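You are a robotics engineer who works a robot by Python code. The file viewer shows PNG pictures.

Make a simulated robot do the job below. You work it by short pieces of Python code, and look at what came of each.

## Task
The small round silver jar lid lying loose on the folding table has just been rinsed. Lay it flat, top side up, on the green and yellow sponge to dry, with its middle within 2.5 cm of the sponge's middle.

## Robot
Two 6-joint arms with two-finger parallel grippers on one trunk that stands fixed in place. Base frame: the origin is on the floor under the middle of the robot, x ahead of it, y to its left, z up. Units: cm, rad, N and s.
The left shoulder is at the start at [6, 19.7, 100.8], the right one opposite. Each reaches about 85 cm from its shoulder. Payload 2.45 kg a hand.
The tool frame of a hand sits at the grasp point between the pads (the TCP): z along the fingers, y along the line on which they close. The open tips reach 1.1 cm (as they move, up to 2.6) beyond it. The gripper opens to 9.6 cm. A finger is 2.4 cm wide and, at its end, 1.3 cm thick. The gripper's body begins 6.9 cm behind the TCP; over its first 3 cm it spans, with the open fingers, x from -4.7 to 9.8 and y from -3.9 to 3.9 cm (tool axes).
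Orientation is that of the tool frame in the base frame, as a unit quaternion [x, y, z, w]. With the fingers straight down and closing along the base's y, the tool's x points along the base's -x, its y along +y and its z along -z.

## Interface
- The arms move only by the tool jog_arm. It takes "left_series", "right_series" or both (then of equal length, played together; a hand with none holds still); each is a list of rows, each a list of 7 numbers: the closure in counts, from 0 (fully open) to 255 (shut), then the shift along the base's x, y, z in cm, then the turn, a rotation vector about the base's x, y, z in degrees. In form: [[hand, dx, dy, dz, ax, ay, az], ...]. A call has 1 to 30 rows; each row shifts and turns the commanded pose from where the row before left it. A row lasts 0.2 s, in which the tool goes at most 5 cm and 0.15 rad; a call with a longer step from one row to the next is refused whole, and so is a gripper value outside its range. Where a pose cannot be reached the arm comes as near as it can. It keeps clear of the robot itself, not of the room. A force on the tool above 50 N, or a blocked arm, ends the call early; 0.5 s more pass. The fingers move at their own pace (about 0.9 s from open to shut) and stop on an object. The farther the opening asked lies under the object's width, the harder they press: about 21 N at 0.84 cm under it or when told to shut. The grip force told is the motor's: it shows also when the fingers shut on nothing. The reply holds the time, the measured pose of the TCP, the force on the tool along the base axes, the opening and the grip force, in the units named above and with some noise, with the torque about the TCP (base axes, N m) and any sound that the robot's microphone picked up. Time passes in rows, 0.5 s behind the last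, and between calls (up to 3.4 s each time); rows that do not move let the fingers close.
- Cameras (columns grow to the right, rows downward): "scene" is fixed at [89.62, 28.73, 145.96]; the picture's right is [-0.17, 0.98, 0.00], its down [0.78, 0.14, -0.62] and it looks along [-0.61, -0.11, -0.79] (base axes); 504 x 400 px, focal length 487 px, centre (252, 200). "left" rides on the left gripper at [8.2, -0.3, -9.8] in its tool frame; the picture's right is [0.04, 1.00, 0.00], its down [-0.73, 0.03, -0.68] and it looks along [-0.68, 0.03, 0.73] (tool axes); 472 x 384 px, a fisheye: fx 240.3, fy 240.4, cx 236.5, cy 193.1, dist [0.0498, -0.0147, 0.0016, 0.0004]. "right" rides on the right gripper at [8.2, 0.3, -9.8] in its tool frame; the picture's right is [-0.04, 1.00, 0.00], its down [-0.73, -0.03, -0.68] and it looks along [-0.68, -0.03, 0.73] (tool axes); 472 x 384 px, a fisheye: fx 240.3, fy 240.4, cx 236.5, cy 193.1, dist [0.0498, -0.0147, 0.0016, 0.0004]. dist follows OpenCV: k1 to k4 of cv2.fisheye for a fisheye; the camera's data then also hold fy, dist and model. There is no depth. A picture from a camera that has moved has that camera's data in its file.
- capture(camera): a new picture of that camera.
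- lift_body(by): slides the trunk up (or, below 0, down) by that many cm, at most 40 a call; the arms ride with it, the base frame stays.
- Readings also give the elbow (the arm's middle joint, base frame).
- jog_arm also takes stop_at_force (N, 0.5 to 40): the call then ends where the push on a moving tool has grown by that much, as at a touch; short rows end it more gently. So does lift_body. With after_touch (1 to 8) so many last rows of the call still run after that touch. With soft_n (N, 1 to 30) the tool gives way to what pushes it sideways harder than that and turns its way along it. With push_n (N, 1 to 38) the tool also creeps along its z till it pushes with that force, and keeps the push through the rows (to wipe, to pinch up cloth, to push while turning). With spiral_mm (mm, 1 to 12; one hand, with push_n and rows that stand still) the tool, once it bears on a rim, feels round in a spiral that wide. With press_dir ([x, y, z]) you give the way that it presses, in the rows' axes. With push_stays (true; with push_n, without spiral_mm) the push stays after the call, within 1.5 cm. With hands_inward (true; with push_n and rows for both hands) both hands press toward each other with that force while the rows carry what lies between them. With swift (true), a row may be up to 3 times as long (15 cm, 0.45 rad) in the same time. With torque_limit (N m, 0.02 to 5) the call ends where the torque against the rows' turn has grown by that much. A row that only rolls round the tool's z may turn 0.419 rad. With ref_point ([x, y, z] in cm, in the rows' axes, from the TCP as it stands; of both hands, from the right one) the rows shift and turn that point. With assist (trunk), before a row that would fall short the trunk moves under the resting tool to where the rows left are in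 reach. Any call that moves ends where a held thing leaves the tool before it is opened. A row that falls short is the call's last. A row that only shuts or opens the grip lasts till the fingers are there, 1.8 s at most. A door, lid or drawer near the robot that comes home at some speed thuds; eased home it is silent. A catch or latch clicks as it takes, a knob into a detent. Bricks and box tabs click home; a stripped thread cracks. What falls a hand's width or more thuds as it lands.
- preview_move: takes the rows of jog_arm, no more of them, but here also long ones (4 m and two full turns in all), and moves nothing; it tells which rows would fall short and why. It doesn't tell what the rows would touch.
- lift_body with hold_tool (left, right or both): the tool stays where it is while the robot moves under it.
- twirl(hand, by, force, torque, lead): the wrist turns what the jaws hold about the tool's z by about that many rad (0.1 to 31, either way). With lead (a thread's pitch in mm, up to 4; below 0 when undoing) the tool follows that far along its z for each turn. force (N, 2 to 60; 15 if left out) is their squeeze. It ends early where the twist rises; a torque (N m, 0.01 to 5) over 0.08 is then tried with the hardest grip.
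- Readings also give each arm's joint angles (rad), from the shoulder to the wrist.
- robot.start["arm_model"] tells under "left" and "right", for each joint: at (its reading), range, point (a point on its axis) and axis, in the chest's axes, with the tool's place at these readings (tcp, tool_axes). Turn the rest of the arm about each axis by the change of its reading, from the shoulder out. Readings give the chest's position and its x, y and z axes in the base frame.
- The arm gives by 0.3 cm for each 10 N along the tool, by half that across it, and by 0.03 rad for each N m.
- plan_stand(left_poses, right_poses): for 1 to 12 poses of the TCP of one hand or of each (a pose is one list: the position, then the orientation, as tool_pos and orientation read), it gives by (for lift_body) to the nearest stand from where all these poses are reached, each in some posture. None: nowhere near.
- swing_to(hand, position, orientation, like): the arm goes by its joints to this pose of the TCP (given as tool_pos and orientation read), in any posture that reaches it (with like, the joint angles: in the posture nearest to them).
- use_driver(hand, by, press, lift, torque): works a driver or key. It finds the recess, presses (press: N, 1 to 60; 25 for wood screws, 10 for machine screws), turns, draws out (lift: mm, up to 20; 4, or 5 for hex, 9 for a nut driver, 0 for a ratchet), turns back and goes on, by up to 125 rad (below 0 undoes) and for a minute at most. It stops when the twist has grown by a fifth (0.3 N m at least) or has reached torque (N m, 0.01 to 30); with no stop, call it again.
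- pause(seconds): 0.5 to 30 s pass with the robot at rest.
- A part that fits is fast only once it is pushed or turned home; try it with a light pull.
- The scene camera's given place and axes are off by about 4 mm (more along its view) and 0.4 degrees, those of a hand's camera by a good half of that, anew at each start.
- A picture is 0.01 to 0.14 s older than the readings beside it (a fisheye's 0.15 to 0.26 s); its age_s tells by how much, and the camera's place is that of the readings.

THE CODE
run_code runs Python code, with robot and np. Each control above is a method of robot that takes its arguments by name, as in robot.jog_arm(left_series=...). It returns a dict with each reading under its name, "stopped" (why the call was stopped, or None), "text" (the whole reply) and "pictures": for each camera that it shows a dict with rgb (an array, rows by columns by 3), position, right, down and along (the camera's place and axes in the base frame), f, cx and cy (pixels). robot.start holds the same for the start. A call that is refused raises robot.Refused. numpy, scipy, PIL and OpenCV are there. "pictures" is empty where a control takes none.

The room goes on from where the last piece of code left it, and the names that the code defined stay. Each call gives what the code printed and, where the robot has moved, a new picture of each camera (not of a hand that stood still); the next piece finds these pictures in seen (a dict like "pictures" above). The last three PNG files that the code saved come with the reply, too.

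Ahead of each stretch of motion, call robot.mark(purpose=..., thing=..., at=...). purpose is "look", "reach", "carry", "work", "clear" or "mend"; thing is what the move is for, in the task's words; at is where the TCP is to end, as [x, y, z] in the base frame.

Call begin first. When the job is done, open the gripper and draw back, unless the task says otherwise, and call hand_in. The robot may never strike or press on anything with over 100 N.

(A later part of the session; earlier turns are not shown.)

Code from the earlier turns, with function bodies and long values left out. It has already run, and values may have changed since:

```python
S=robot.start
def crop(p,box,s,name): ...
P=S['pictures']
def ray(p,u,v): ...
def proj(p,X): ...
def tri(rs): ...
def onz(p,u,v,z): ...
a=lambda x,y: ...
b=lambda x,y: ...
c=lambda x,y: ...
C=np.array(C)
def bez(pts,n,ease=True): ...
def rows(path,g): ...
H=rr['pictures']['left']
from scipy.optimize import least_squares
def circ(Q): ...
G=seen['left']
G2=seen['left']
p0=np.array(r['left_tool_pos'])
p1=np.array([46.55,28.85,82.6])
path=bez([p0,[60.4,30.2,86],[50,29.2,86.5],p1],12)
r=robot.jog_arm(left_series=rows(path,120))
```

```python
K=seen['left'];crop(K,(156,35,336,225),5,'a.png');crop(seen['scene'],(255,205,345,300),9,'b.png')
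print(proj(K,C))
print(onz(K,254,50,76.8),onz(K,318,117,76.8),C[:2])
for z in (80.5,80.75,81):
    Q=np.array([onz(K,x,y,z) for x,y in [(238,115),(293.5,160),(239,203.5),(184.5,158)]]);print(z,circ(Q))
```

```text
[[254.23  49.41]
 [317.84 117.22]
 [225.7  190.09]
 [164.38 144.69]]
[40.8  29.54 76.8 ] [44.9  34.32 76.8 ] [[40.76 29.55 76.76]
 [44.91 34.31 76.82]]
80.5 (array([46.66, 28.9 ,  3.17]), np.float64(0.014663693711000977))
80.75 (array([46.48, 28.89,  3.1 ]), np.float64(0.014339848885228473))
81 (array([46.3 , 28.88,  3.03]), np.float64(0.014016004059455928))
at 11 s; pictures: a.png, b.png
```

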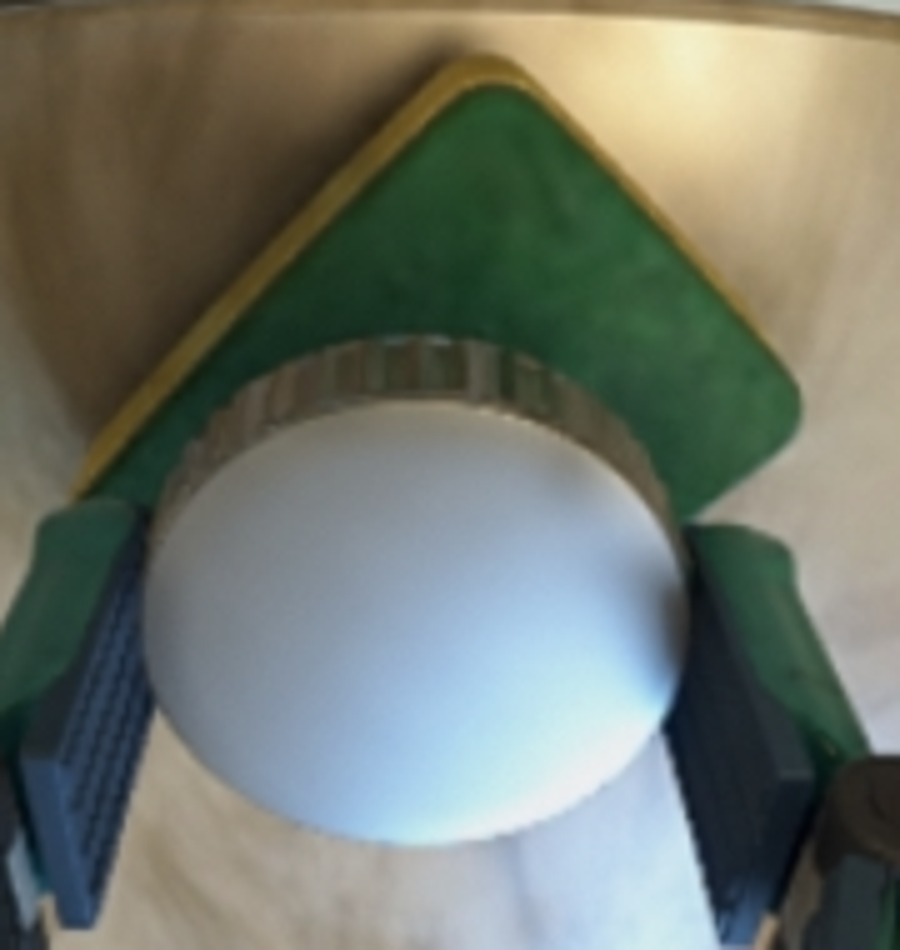

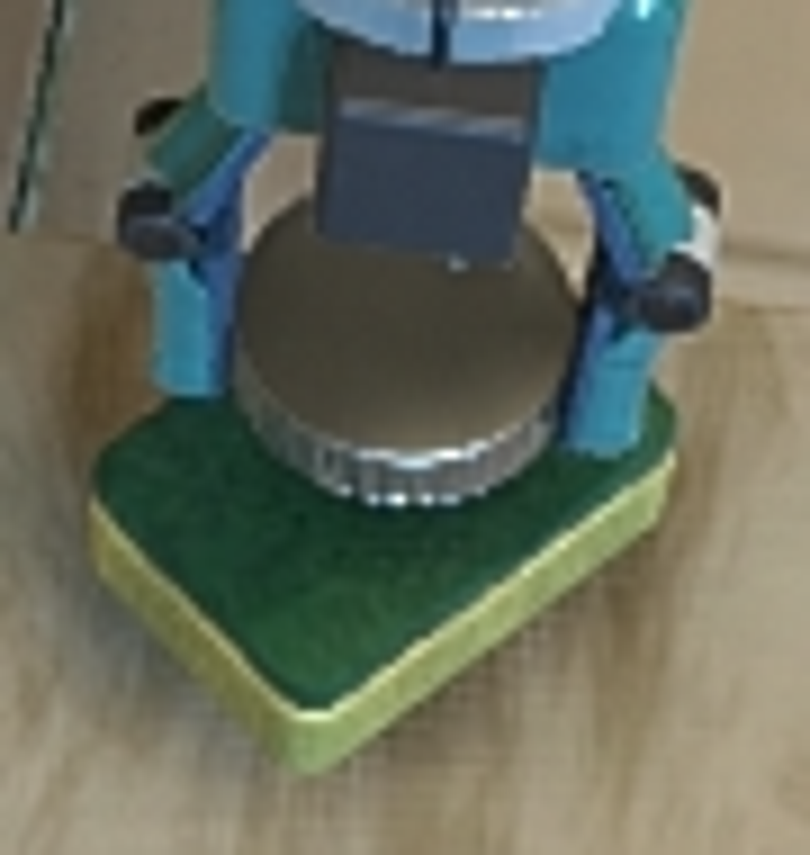

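```python
robot.mark(purpose='carry',thing='silver jar lid',at=[46.4,28.7,79.5])
dz=[.4,.5,.45,.35,.25]+[.15]*8
r=robot.jog_arm(left_series=[[120,0,0,-d,0,0,0] for d in dz],stop_at_force=2)
print(r['text'])
```

```text
t: 14.2
left_tool_pos: [46.42, 28.78, 79.53]
left_orientation: [-0.002, 1.0, 0.0, -0.001]
left_contact_force: [-0.2, -0.1, 0.8]
left_ft_torque: [0.03, -0.02, 0.02]
left_width: 6.04
left_grasp_force: 20.2
left_joint angles: [0.201, 0.609, 0.0, 1.925, -0.609, 0.627, 0.305]
left_elbow: [27.73, 32.69, 123.26]
right_tool_pos: [50.4, 4.65, 103.33]
right_orientation: [0.0, 1.0, 0.0, -0.001]
right_contact_force: [-0.3, -0.6, -0.3]
right_ft_torque: [0.0, -0.02, -0.02]
right_width: 9.63
right_grasp_force: 0.1
right_joint angles: [-0.616, 0.791, 0.0, 1.119, -0.286, 1.447, 0.682]
right_elbow: [27.67, -12.78, 125.65]
left joints allow a turn about the tool's z of: [3.316, -2.618]
trunk travel left (down, up): [-48.3, 10.7]
chest position: [0.13, -0.05, 100.53]
chest axes: [[1.0, 0.0, -0.0006], [0.0, 1.0, 0.0], [0.0006, 0.0, 1.0]]
stopped in row 11 (left hand): the force on the tool changed by as much as was asked; the commanded pose now lies on the row's line, as far along as the tool got
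at 14 s; pictures: scene, left
```

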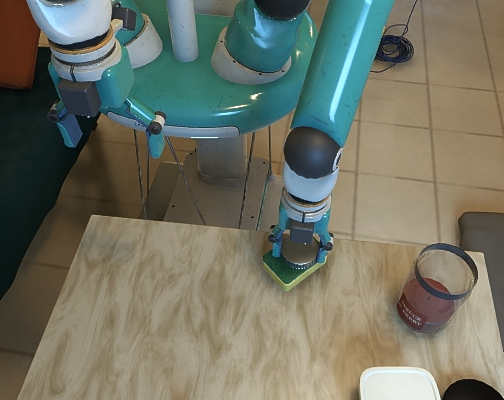

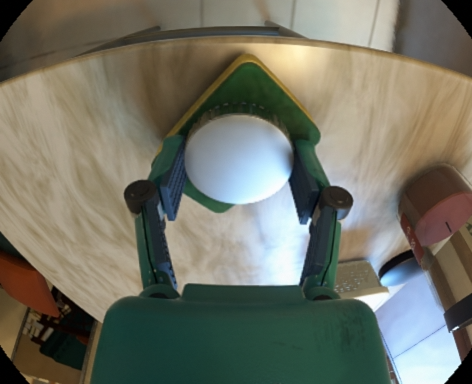

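```python
K2=seen['left'];crop(K2,(146,35,336,225),5,'a.png');crop(seen['scene'],(255,205,345,300),9,'b.png')
print(proj(K2,C))
print(onz(K2,249,58,76.8),onz(K2,323,137,76.8),onz(K2,220,215,76.8))
Rr=robot.capture(camera='right')['pictures']['right'];crop(Rr,(335,0,455,110),8,'c.png')
```

```text
[[256.29  59.74]
 [328.19 137.43]
 [223.79 214.1 ]
 [154.76 166.67]]
[40.69 29.18 76.8 ] [44.92 33.97 76.8 ] [52.09 27.79 76.8 ]
at 18 s; pictures: a.png, b.png, c.png
```

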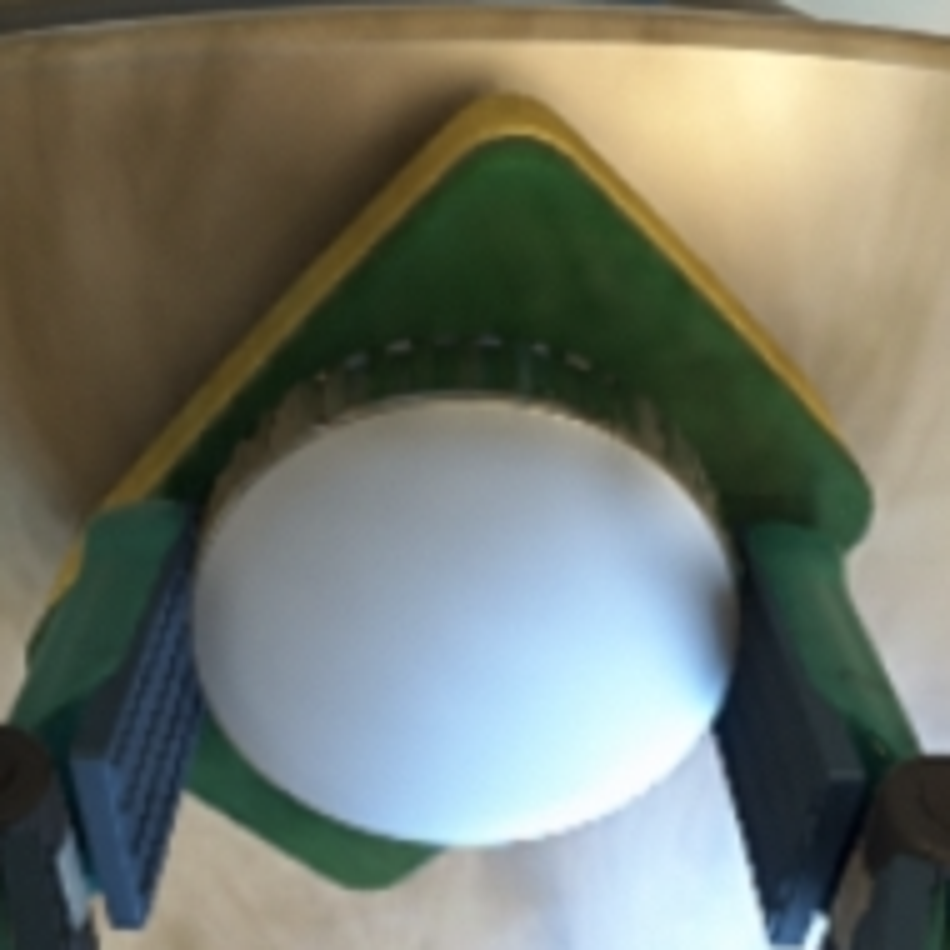

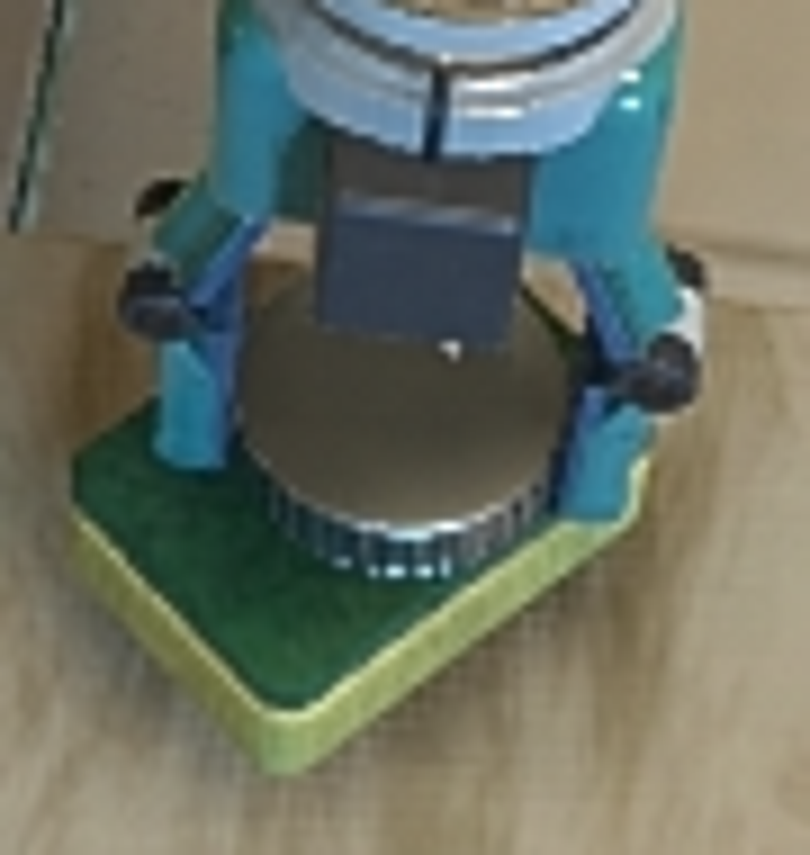

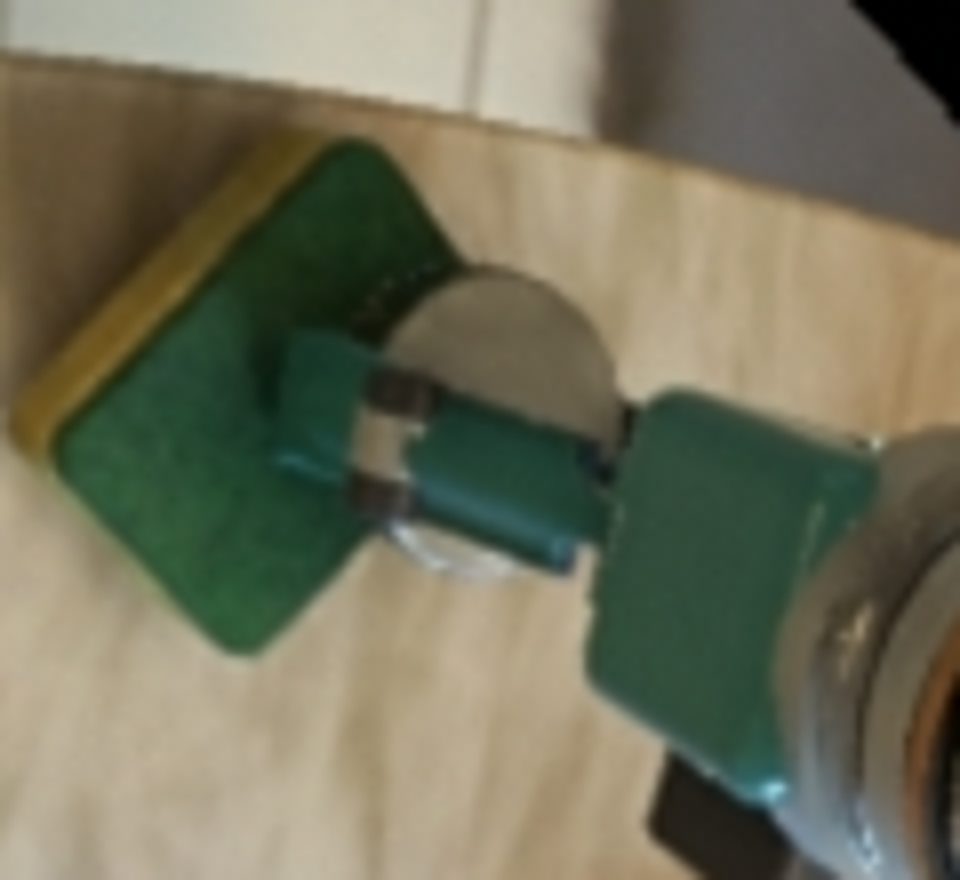

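```python
p0=np.array(r['left_tool_pos']);p1=np.array([41,29.5,95.])
robot.mark(purpose='clear',thing='silver jar lid',at=p1.tolist())
path=bez([p0,p0+[0,0,10],p1],9)
ser=[[95,0,0,0,0,0,0],[75,0,0,0,0,0,0],[50,0,0,0,0,0,0],[25,0,0,0,0,0,0]]+rows(path,0)
r=robot.jog_arm(left_series=ser)
print(r['text'])
```

```text
t: 22.6
left_tool_pos: [41.05, 29.65, 94.95]
left_orientation: [0.0, 1.0, -0.001, 0.001]
left_contact_force: [0.3, -0.3, -0.5]
left_ft_torque: [-0.02, 0.0, -0.02]
left_width: 9.61
left_grasp_force: 0.1
left_joint angles: [0.101, 0.187, 0.0, 1.991, -0.426, 0.969, 0.145]
left_elbow: [15.59, 31.66, 130.82]
right_tool_pos: [50.4, 4.64, 103.33]
right_orientation: [0.0, 1.0, 0.0, -0.001]
right_contact_force: [0.7, -0.1, -0.4]
right_ft_torque: [-0.01, 0.01, 0.0]
right_width: 9.63
right_grasp_force: 0.0
right_joint angles: [-0.616, 0.791, 0.0, 1.119, -0.286, 1.447, 0.682]
right_elbow: [27.67, -12.78, 125.65]
left joints allow a turn about the tool's z of: [3.142, -2.793]
trunk travel left (down, up): [-48.3, 10.7]
chest position: [0.13, -0.06, 100.53]
chest axes: [[1.0, 0.0, -0.0006], [0.0, 1.0, 0.0], [0.0006, 0.0, 1.0]]
at 23 s; pictures: scene, left
```

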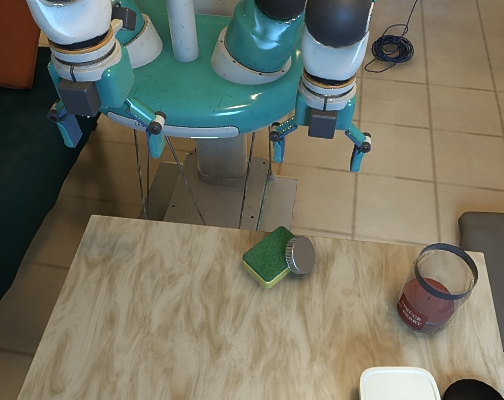

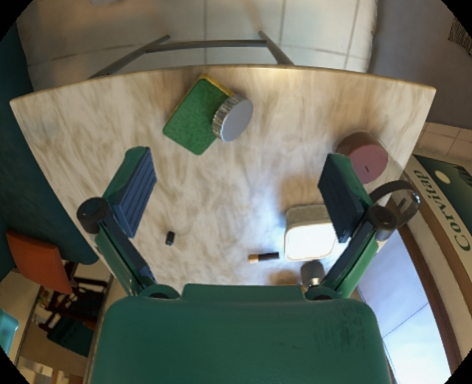

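```python
M0=dict(seen)
M={n:robot.capture(camera=n)['pictures'][n] for n in ('scene','left','right')}
crop(M['scene'],(230,210,340,305),9,'a.png');crop(M['left'],(150,55,290,170),8,'b.png');crop(M['right'],(325,0,435,100),9,'c.png')
```

```text
at 23 s; pictures: a.png, b.png, c.png
```

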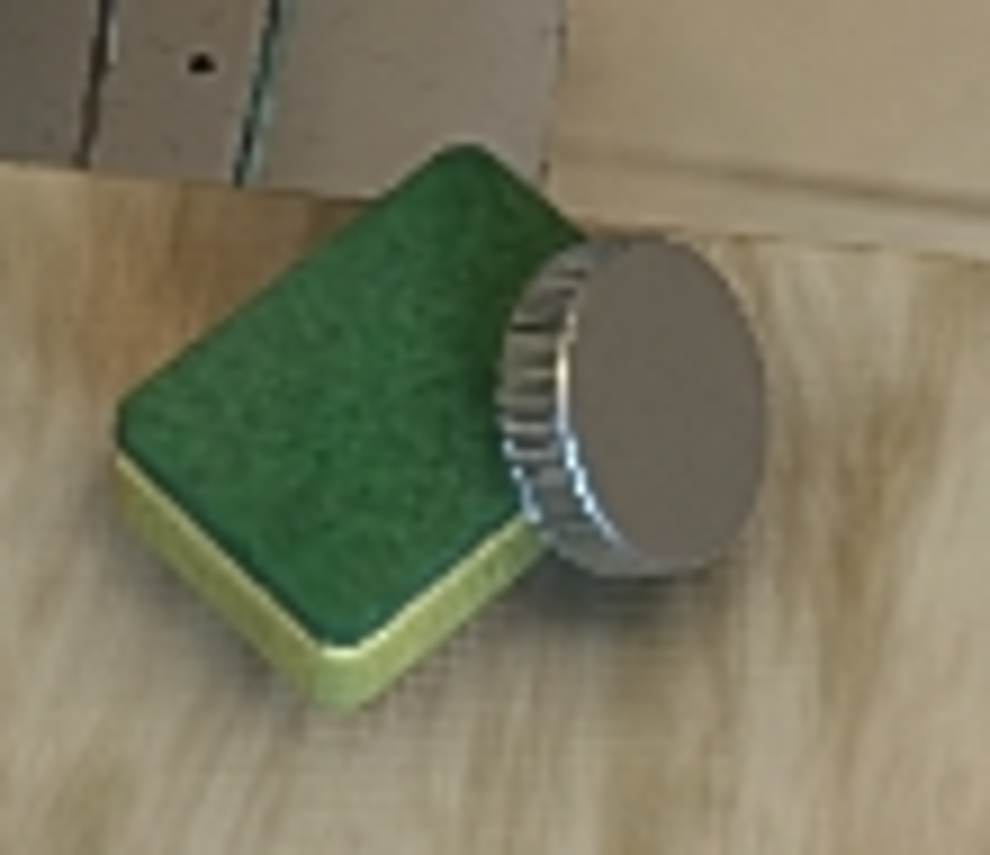

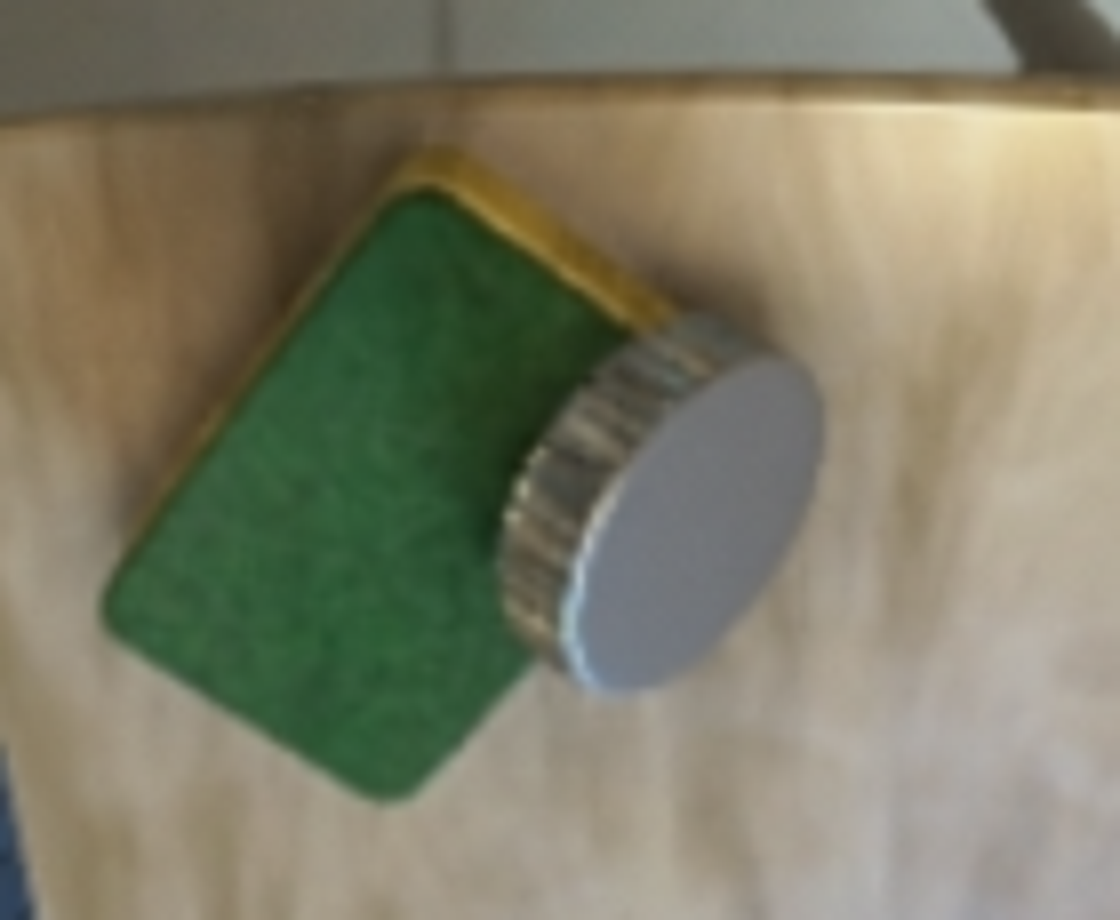

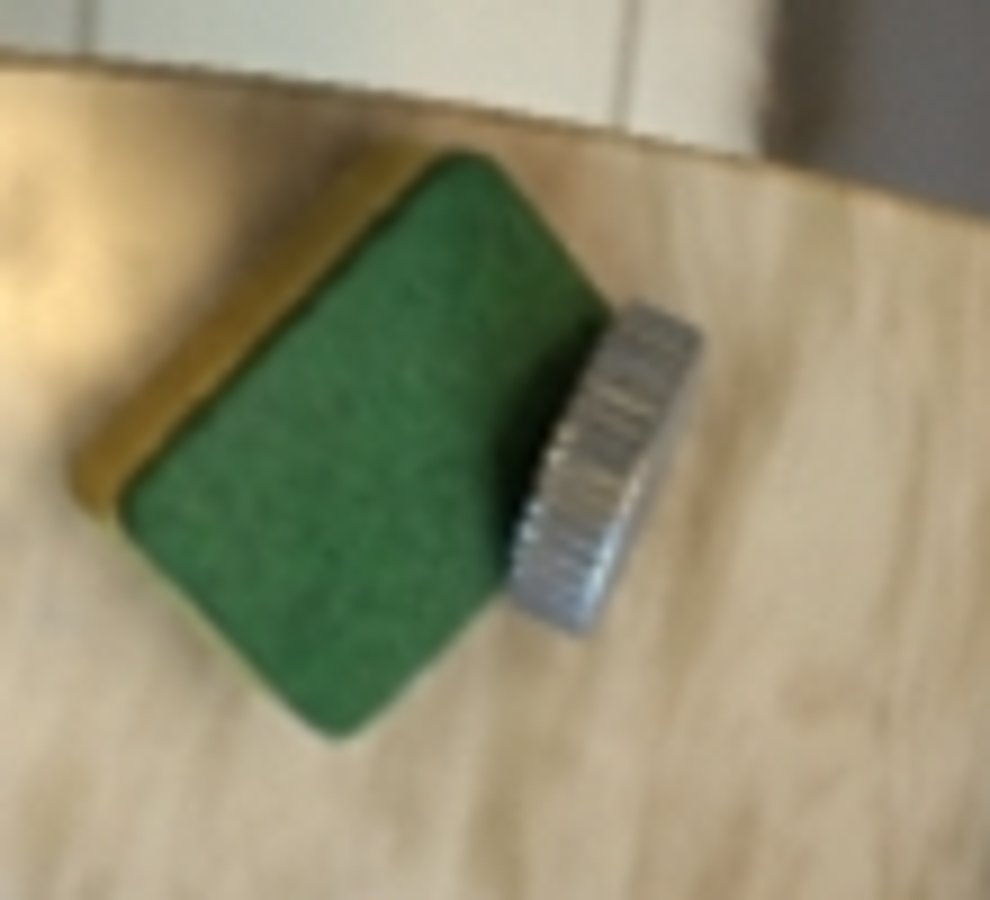

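```python
off={'scene':(230,210,9),'left':(150,55,8),'right':(325,0,9)}
def px(n,x,y):o=off[n];return (o[0]+x/o[2]-.5,o[1]+y/o[2]-.5)
def ry(n,x,y):return ray(M[n],*px(n,x,y))
cs=[((470,132),(418,178),(468,138)),((340,655),(392,815),(338,752)),((103,420),(90,612),(110,505))]
C2=[]
for i,j,k in cs:
    X,e=tri([ry('scene',*i),ry('left',*j),ry('right',*k)]);C2.append(X);print(X,e,onz(M['left'],*px('left',*j),76.8))
C2=np.array(C2);print('centre',(C2[0]+C2[1])/2, 'angle',np.degrees(np.arctan2(*(C2[2]-C2[0])[1::-1])),np.degrees(np.arctan2(*(C[3]-C[0])[1::-1])))
top={'scene':[(660,235),(720,270),(760,350),(768,420),(755,500),(715,560),(670,573),(620,550),(578,480),(560,400),(570,320),(605,258)],
'left':[(770,355),(810,380),(824,430),(805,520),(750,605),(680,672),(620,692),(580,675),(565,620),(585,540),(635,455),(700,385)],
'right':[(703,340),(650,440),(610,530),(583,630),(640,540),(680,430)]}
bot={'scene':[(580,240),(530,290),(503,360),(497,410),(508,475),(535,530)],'left':[(660,327),(590,378),(535,455),(505,525),(500,580),(512,625)],'right':[(625,315),(590,375),(548,455),(520,530),(510,580)]}
def nrm(t,a):return np.array([np.sin(t)*np.cos(a),np.sin(t)*np.sin(a),np.cos(t)])
def ring(c,n,R,N=360):
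    u=np.cross(n,[1,0,0.1]);u/=np.linalg.norm(u);v=np.cross(n,u);t=np.linspace(0,2*np.pi,N)
    return c+R*(np.outer(np.cos(t),u)+np.outer(np.sin(t),v))
def res(x):
    c=x[:3];n=nrm(x[3],x[4]);R,h=x[5:7];out=[]
    sh={'left':np.zeros(2),'scene':x[7:9],'right':x[9:11]}
    for D,cc in ((top,c+n*h/2),(bot,c-n*h/2)):
        for k,pts in D.items():
            pr=proj(M[k],ring(cc,n,R,1440))+sh[k]
            for p in pts:out.append(np.min(np.linalg.norm(pr-np.array(px(k,*p)),axis=1)))
    return np.r_[out,x[7:]*0.3]
f=least_squares(res,[46.5,29.5,77,.9,1.2,3.1,1.6,0,0,0,0],diff_step=None,x_scale=[1,1,1,.1,.1,1,1,1,1,1,1])
print(f.x,np.degrees(f.x[3:5]),np.sqrt((f.fun**2).mean()))
for k in ('scene','left'):
    o=off[k];A=M0[k]['rgb'].astype(float)[o[1]:o[1]+100,o[0]:o[0]+120];B=M[k]['rgb'].astype(float)[o[1]:o[1]+100,o[0]:o[0]+120]
    print(k,np.abs(A-B).mean(),np.abs(A-B).max())
```

```text
[40.91 25.43 76.89] [0.2, 0.23, 0.28] [40.77 25.59 76.8 ]
[52.29 24.67 76.77] [0.08, 0.14, 0.15] [52.1  24.71 76.8 ]
[48.26 19.66 76.71] [0.13, 0.15, 0.15] [48.07 19.79 76.8 ]
centre [46.6  25.05 76.83] angle -38.16713850275752 -41.35116058882781
[46.26 29.39 76.41  0.89  1.31  3.05  1.43 -1.08 -1.55  0.41  1.66] [50.73 75.31] 0.28025034270725974
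scene 0.7975833333333333 5.0
left 5.331222222222222 13.0
at 23 s; pictures: none, as the robot has not moved
```

```python
from scipy.spatial.transform import Rotation as Rot
lidc=f.x[:3].copy();lidn=nrm(*f.x[3:5])
def tipz(p,tcp,pts):
    out=[]
    for u,v in pts:
        o,d=ray(p,u,v);t=(tcp[0]-1.2-o[0])/d[0];out.append(o+t*d-tcp)
    return np.array(out)
print('9.6',tipz(P['left'],np.array(S['left_tool_pos']),[(447/3-.5,441/3-.5),(985/3-.5,462/3-.5)]))
print('8.28',tipz(H,np.array([59.8,30.25,83.21]),[(90+293/4-.5,120+86/4-.5),(90+899/4-.5,120+108/4-.5)]))
print('6.04',tipz(K,np.array([46.44,28.71,82.01]),[(156+148/5-.5,35+508/5-.5),(156+688/5-.5,35+526/5-.5)]))
R0=Rot.from_quat([0,1,0,0])
az=f.x[4];w=np.array([np.cos(az),np.sin(az),0]);ax=np.cross([0,0,1],w)
cur=np.array(r['left_tool_pos'])
for beta in (25,30,35):
    Rg=Rot.from_rotvec(ax*np.radians(beta))*Rot.from_rotvec([0,0,az])*R0
    zt=Rg.apply([0,0,1]);g=lidc-zt*2.0;pre=g-zt*6
    d1=(Rg*R0.inv()).as_rotvec(degrees=True)
    Rl=Rot.from_rotvec(-ax*f.x[3])
    ser=[[35,*(pre-cur),*d1],[35,*(g-pre),0,0,0],[120,*(-zt*6),0,0,0],[120,*(np.array([46.3,24.5,82])-pre),*Rl.as_rotvec(degrees=True)],[120,0,0,-3,0,0,0],[0,0,-3,12,0,0,0]]
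    print(beta,Rg.as_matrix(),robot.preview_move(left_series=[[float(v) for v in s_] for s_ in ser])['text'])
print('candle',tri([ray(M['scene'],1340/3,813/3),ray(P['left'],895/3,655/3)]),onz(M['scene'],1245/3,800/3,86.4),onz(M['scene'],1435/3,820/3,86.4))
crop(G2,(140,95,340,235),6,'a.png')
crop(M['left'],(320,115,440,250),7,'b.png')
```

```text
9.6 [[-1.2  -4.9  -1.48]
 [-1.2   5.29 -1.39]]
8.28 [[-1.2  -4.3  -1.87]
 [-1.2   4.45 -1.86]]
6.04 [[-1.2  -2.97 -2.24]
 [-1.2   3.29 -2.31]]
25 [[-0.23 -0.97 -0.11]
 [-0.88  0.25 -0.41]
 [ 0.42  0.   -0.91]] every row is in reach
30 [[-0.22 -0.97 -0.13]
 [-0.84  0.25 -0.48]
 [ 0.5   0.   -0.87]] every row is in reach
35 [[-0.21 -0.97 -0.15]
 [-0.79  0.25 -0.55]
 [ 0.57  0.   -0.82]] every row is in reach
candle (array([51.38, 49.44, 86.4 ]), [0.09, 0.09]) [51.42 45.21 86.4 ] [50.96 53.85 86.4 ]
at 23 s; pictures: scene, a.png, b.png
```

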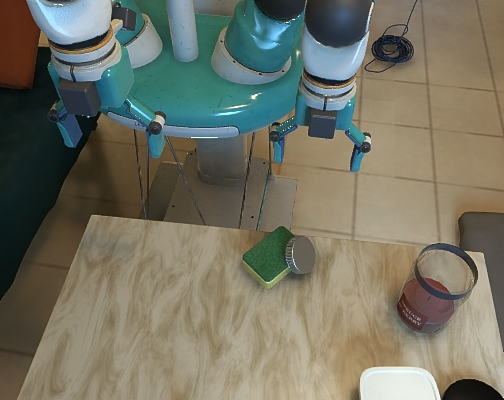

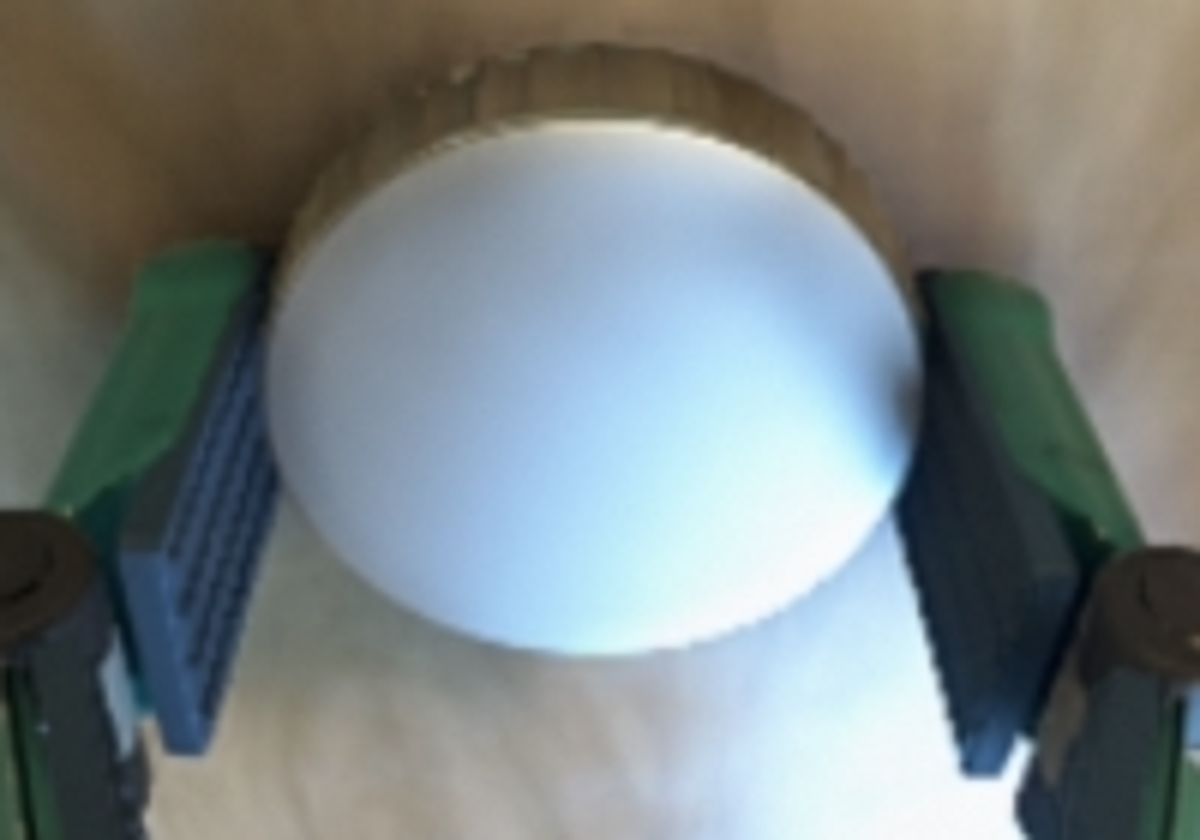

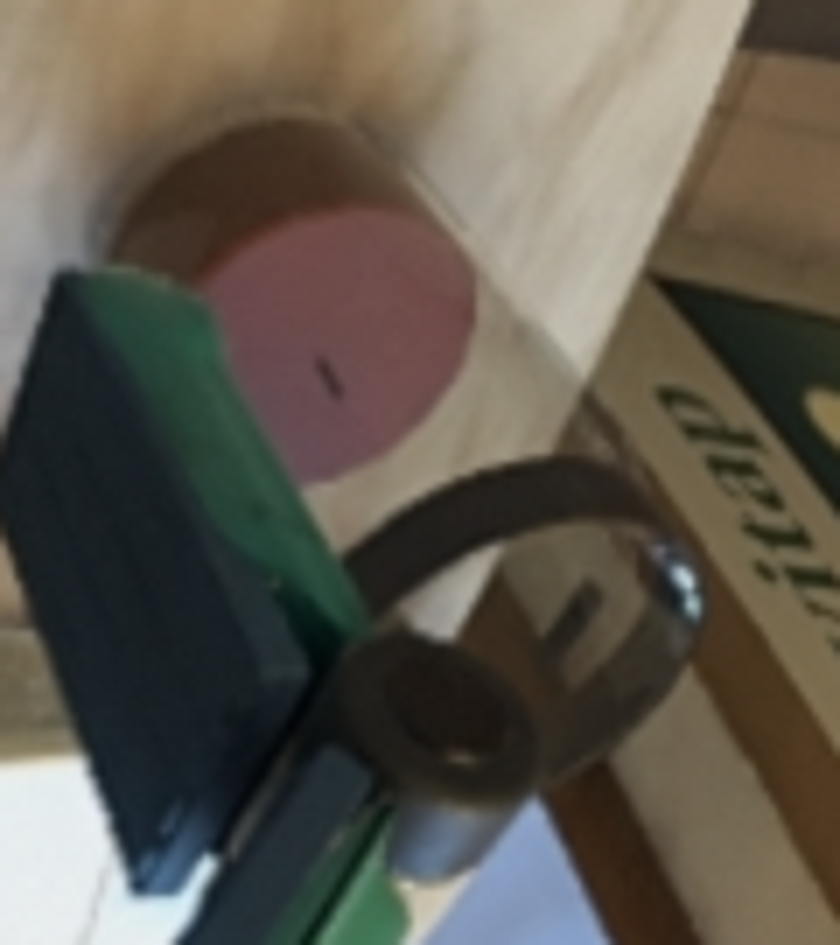

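```python
beta=np.radians(35)
Rg=Rot.from_rotvec(ax*beta)*Rot.from_rotvec([0,0,az])*R0
zt=Rg.apply([0,0,1]);xt=Rg.apply([1,0,0]);yt=Rg.apply([0,1,0])
g=lidc-zt*2.3;pre=g-zt*5
def prow(path,Ra,Rb,gr,frac=None):
    n=len(path)-1
    if frac is None: frac=0.5-0.5*np.cos(np.pi*np.linspace(0,1,n+1))
    rv=(Rb*Ra.inv()).as_rotvec(degrees=True);gr=np.broadcast_to(gr,n)
    return [[int(round(gr[i])),*map(float,path[i+1]-path[i]),*map(float,rv*(frac[i+1]-frac[i]))] for i in range(n)]
cur=np.array(r['left_tool_pos'])
robot.mark(purpose='mend',thing='silver jar lid',at=g.tolist())
path=bez([cur,pre-zt*4+[0,-1,1],pre],16)
r=robot.jog_arm(left_series=prow(path,R0,Rg,np.minimum(35,np.arange(1,17)*9)))
print(pre,Rg.as_quat());print(r['text'])
```

```text
[47.32 33.44 82.39] [-0.58  0.76 -0.18 -0.24]
t: 26.2
left_tool_pos: [47.5, 33.35, 82.2]
left_orientation: [-0.581, 0.757, -0.182, -0.237]
left_contact_force: [-0.4, 0.7, -0.3]
left_ft_torque: [0.0, 0.01, 0.01]
left_width: 8.26
left_grasp_force: 0.0
left_joint angles: [0.501, 0.749, 0.0, 1.431, 0.148, 1.211, 0.768]
left_elbow: [28.25, 38.45, 117.64]
right_tool_pos: [50.41, 4.64, 103.32]
right_orientation: [0.0, 1.0, 0.0, -0.001]
right_contact_force: [-0.9, 0.3, -0.1]
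right_ft_torque: [0.0, 0.0, 0.03]
right_width: 9.63
right_grasp_force: 0.0
right_joint angles: [-0.616, 0.791, 0.0, 1.119, -0.286, 1.447, 0.682]
right_elbow: [27.67, -12.78, 125.65]
left joints allow a turn about the tool's z of: [3.665, -2.094]
trunk travel left (down, up): [-48.3, 10.7]
chest position: [0.14, -0.06, 100.53]
chest axes: [[1.0, 0.0, -0.0007], [0.0, 1.0, 0.0], [0.0007, 0.0, 1.0]]
at 26 s; pictures: scene, left
```

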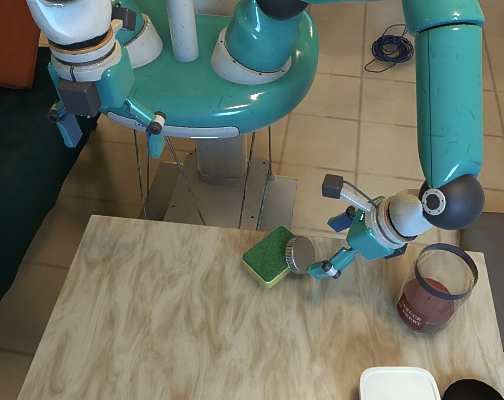

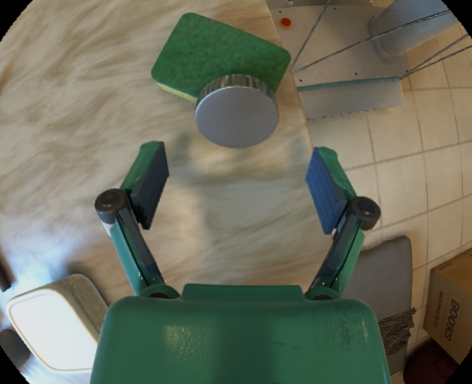

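```python
N=dict(seen);N['right']=robot.capture(camera='right')['pictures']['right']
crop(N['left'],(187,62,287,162),9,'a.png');crop(N['scene'],(230,160,504,345),5,'b.png');crop(N['right'],(322,0,472,170),6,'c.png')
```

```text
at 26 s; pictures: a.png, b.png, c.png
```

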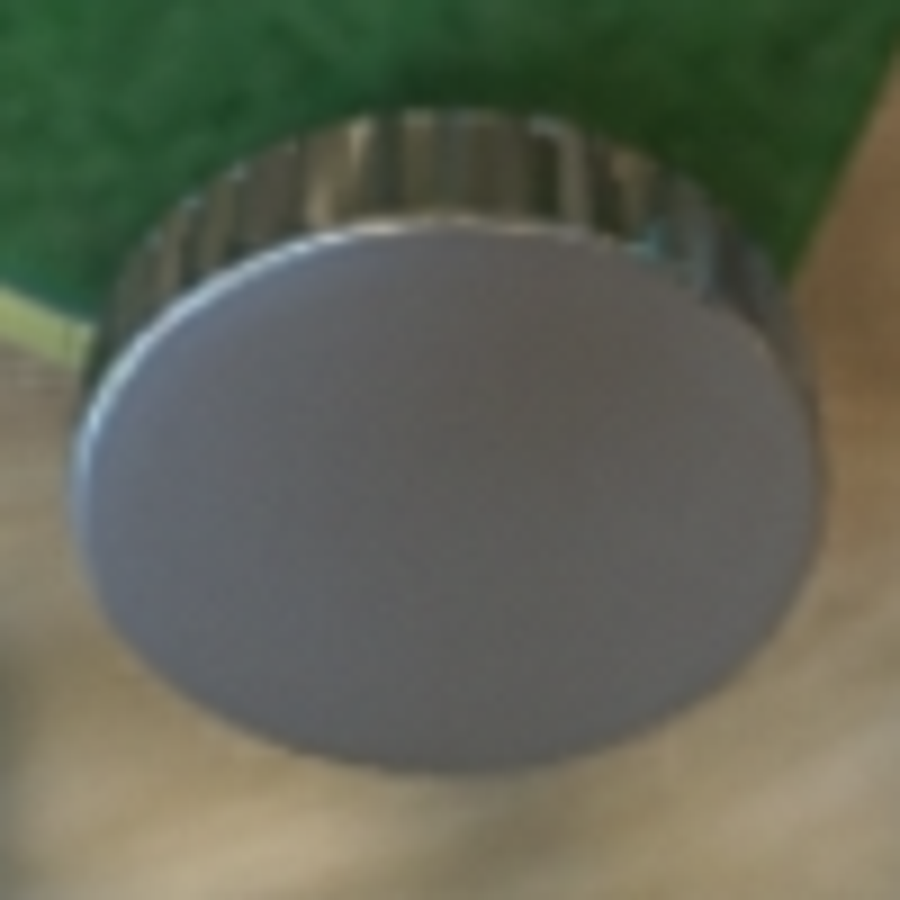

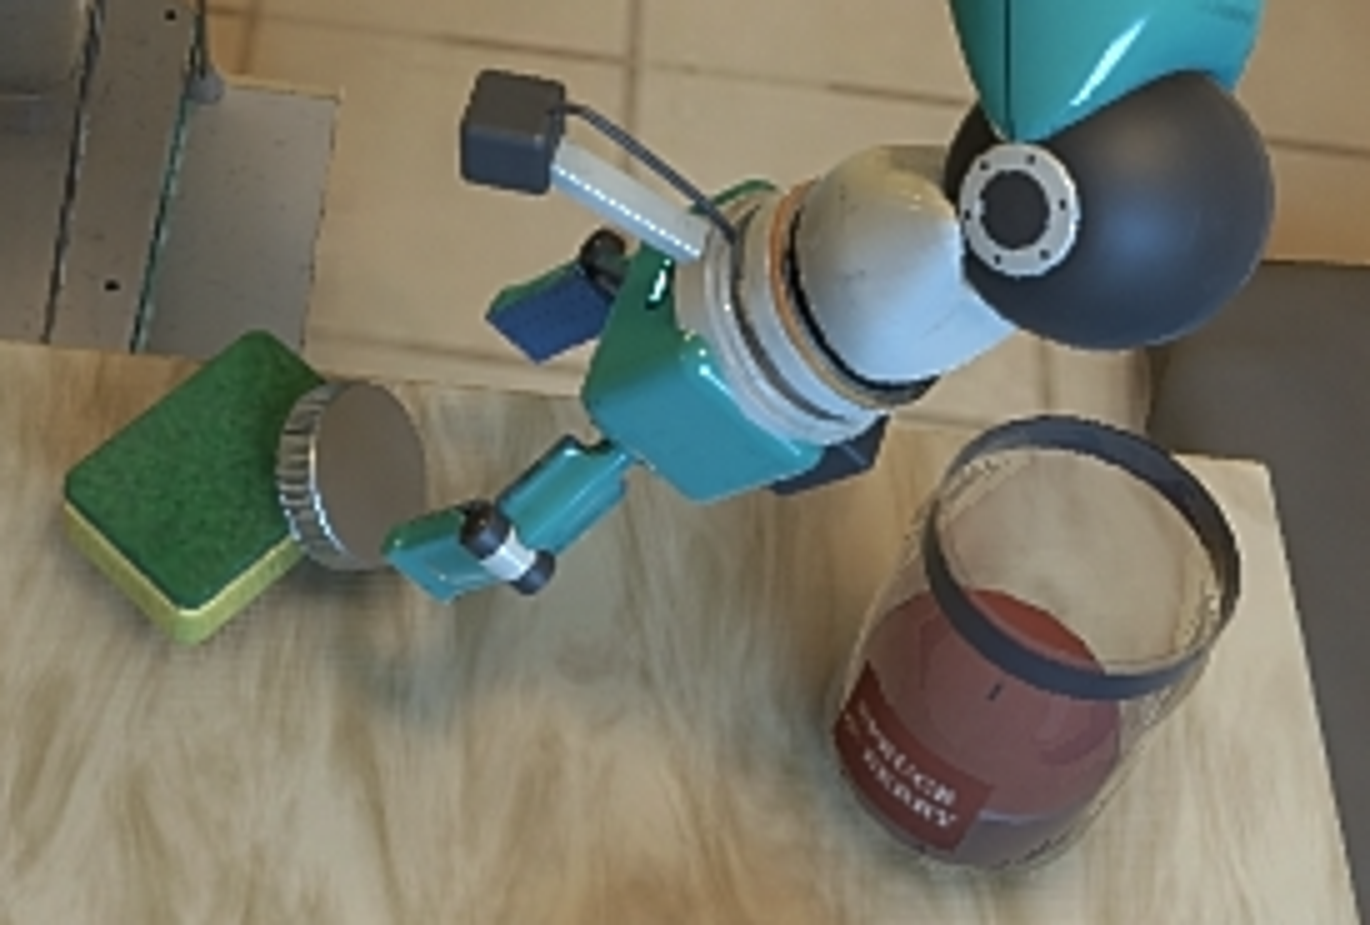

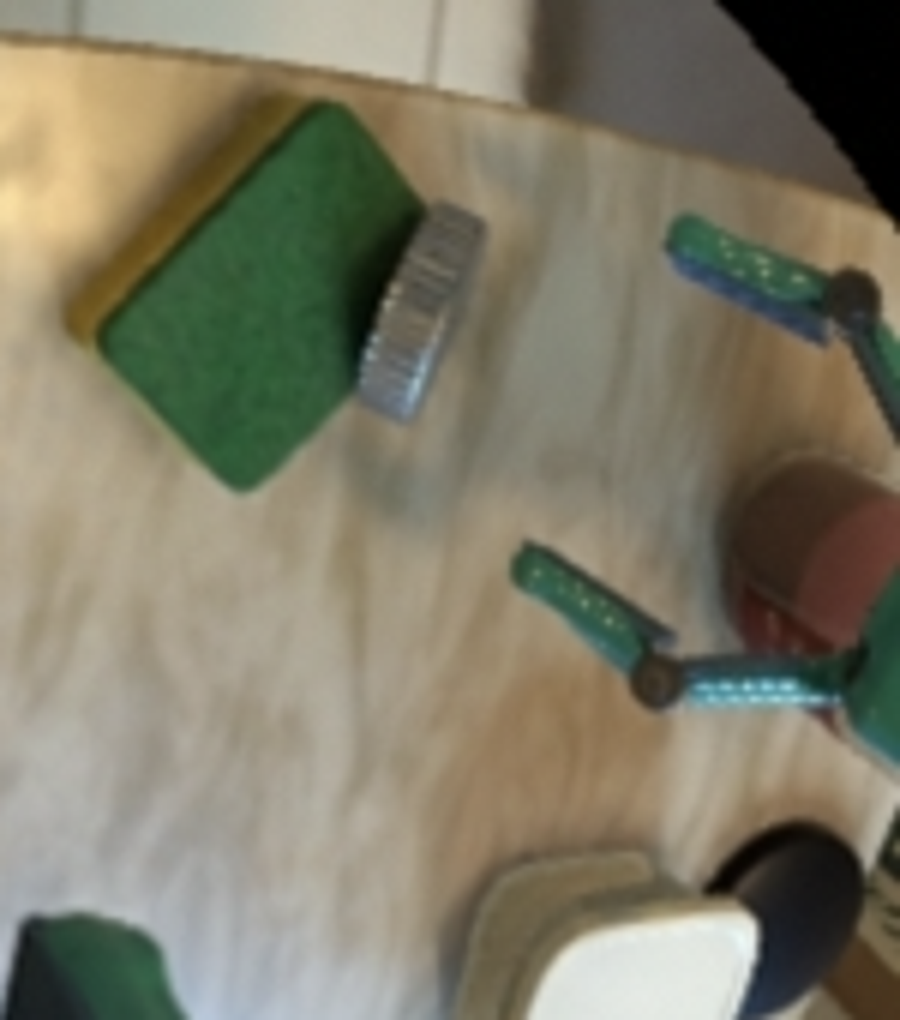

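```python
def fitlid(p,top,bot,c0,n0,R=3.05,h=None):
    def res(x):
        c=x[:3];n=n0+np.cross(x[3:6],n0);n=n/np.linalg.norm(n);hh=x[6];out=[]
        for pts,cc in ((top,c+n*hh/2),(bot,c-n*hh/2)):
            for q in pts:
                o,d=ray(p,*q);X=o+d*((cc-o)@n)/(d@n);out.append(np.linalg.norm(X-cc)-R)
        return np.r_[out,x[3:6]*0.01,(hh-1.45)*(0.01 if h is None else 10)]
    F=least_squares(res,[*c0,0,0,0,1.45]);n=n0+np.cross(F.x[3:6],n0)
    return F.x[:3],n/np.linalg.norm(n),F.x[6],F.fun.std()
cv=lambda L,o:[(o[0]+x/o[2]-.5,o[1]+y/o[2]-.5) for x,y in L]
tp=cv([(450,213),(590,228),(720,298),(795,385),(826,490),(795,605),(715,700),(600,755),(470,773),(330,760),(200,705),(110,620),(70,490),(100,385),(180,298),(310,232)],(187,62,9))
bt=cv([(130,262),(200,195),(300,135),(420,108),(550,116),(660,160),(740,230)],(187,62,9))
c_,n_,h_,e_=fitlid(N['left'],tp,bt,lidc,lidn)
Rm=Rot.from_quat(r['left_orientation']);pm=np.array(r['left_tool_pos'])
print(c_,n_,h_,e_,np.degrees([np.arccos(n_[2]),np.arctan2(n_[1],n_[0])]))
print('tool',Rm.inv().apply(c_-pm),Rm.inv().apply(n_))
# the first grasp, same method
tp=cv([(420,398),(540,420),(640,495),(687,615),(660,720),(570,810),(420,845),(280,815),(180,730),(143,610),(180,505),(280,425)],(156,35,5))
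bt=cv([(190,440),(250,382),(330,345),(425,335),(520,352),(600,400),(655,470)],(156,35,5))
c1,n1,h1,e1=fitlid(K,tp,bt,np.array([46.4,28.8,80.2]),np.array([0,0,1.]))
print(c1,n1,h1,e1,'tool',R0.inv().apply(c1-[46.44,28.71,82.01]))
```

```text
[46.25 28.82 76.98] [0.19 0.75 0.63] 1.4344826996801348 0.019653448097663288 [51.18 75.68]
tool [0.88 0.04 6.97] [-0.28  0.01 -0.96]
[46.23 28.86 80.22] [ 0.02 -0.02  1.  ] 1.6872812506992374 0.02891135147839326 tool [0.21 0.15 1.79]
at 26 s; pictures: none, as the robot has not moved
```

```python
p0=np.array(r['left_tool_pos']);p1=p0+Rm.apply([0.2,-0.12,4.7])
robot.mark(purpose='mend',thing='silver jar lid',at=p1.tolist())
r=robot.jog_arm(left_series=rows(bez([p0,p1],8),35),stop_at_force=3)
print(p1);print(r['text'])
```

```text
[46.88 30.57 78.45]
t: 28.8
left_tool_pos: [46.75, 30.47, 78.56]
left_orientation: [-0.581, 0.757, -0.182, -0.237]
left_contact_force: [-0.5, 0.3, -0.6]
left_ft_torque: [-0.05, 0.03, -0.04]
left_width: 8.26
left_grasp_force: 0.1
left_joint angles: [0.482, 0.791, 0.0, 1.529, 0.164, 1.072, 0.759]
left_elbow: [29.23, 38.56, 116.28]
right_tool_pos: [50.4, 4.65, 103.33]
right_orientation: [0.0, 1.0, 0.0, -0.001]
right_contact_force: [0.2, 0.1, -0.5]
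right_ft_torque: [0.01, 0.02, 0.03]
right_width: 9.63
right_grasp_force: 0.1
right_joint angles: [-0.616, 0.791, 0.0, 1.119, -0.286, 1.447, 0.682]
right_elbow: [27.67, -12.78, 125.65]
left joints allow a turn about the tool's z of: [3.665, -2.094]
trunk travel left (down, up): [-48.3, 10.7]
chest position: [0.13, -0.05, 100.53]
chest axes: [[1.0, 0.0, -0.0006], [0.0, 1.0, -0.0001], [0.0006, 0.0001, 1.0]]
at 29 s; pictures: scene, left
```

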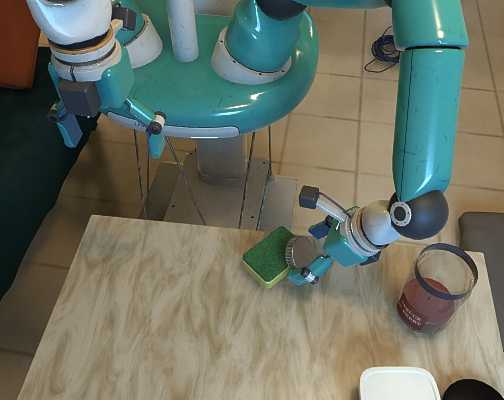

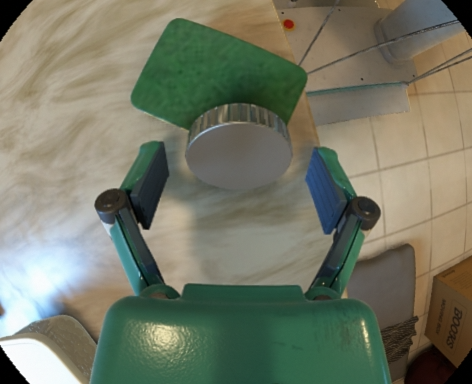

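```python
N2=dict(seen);N2['right']=robot.capture(camera='right')['pictures']['right']
crop(N2['left'],(169,85,309,205),8,'a.png');crop(N2['scene'],(260,200,360,300),9,'b.png');crop(N2['right'],(340,0,460,110),8,'c.png')
```

```text
at 29 s; pictures: a.png, b.png, c.png
```

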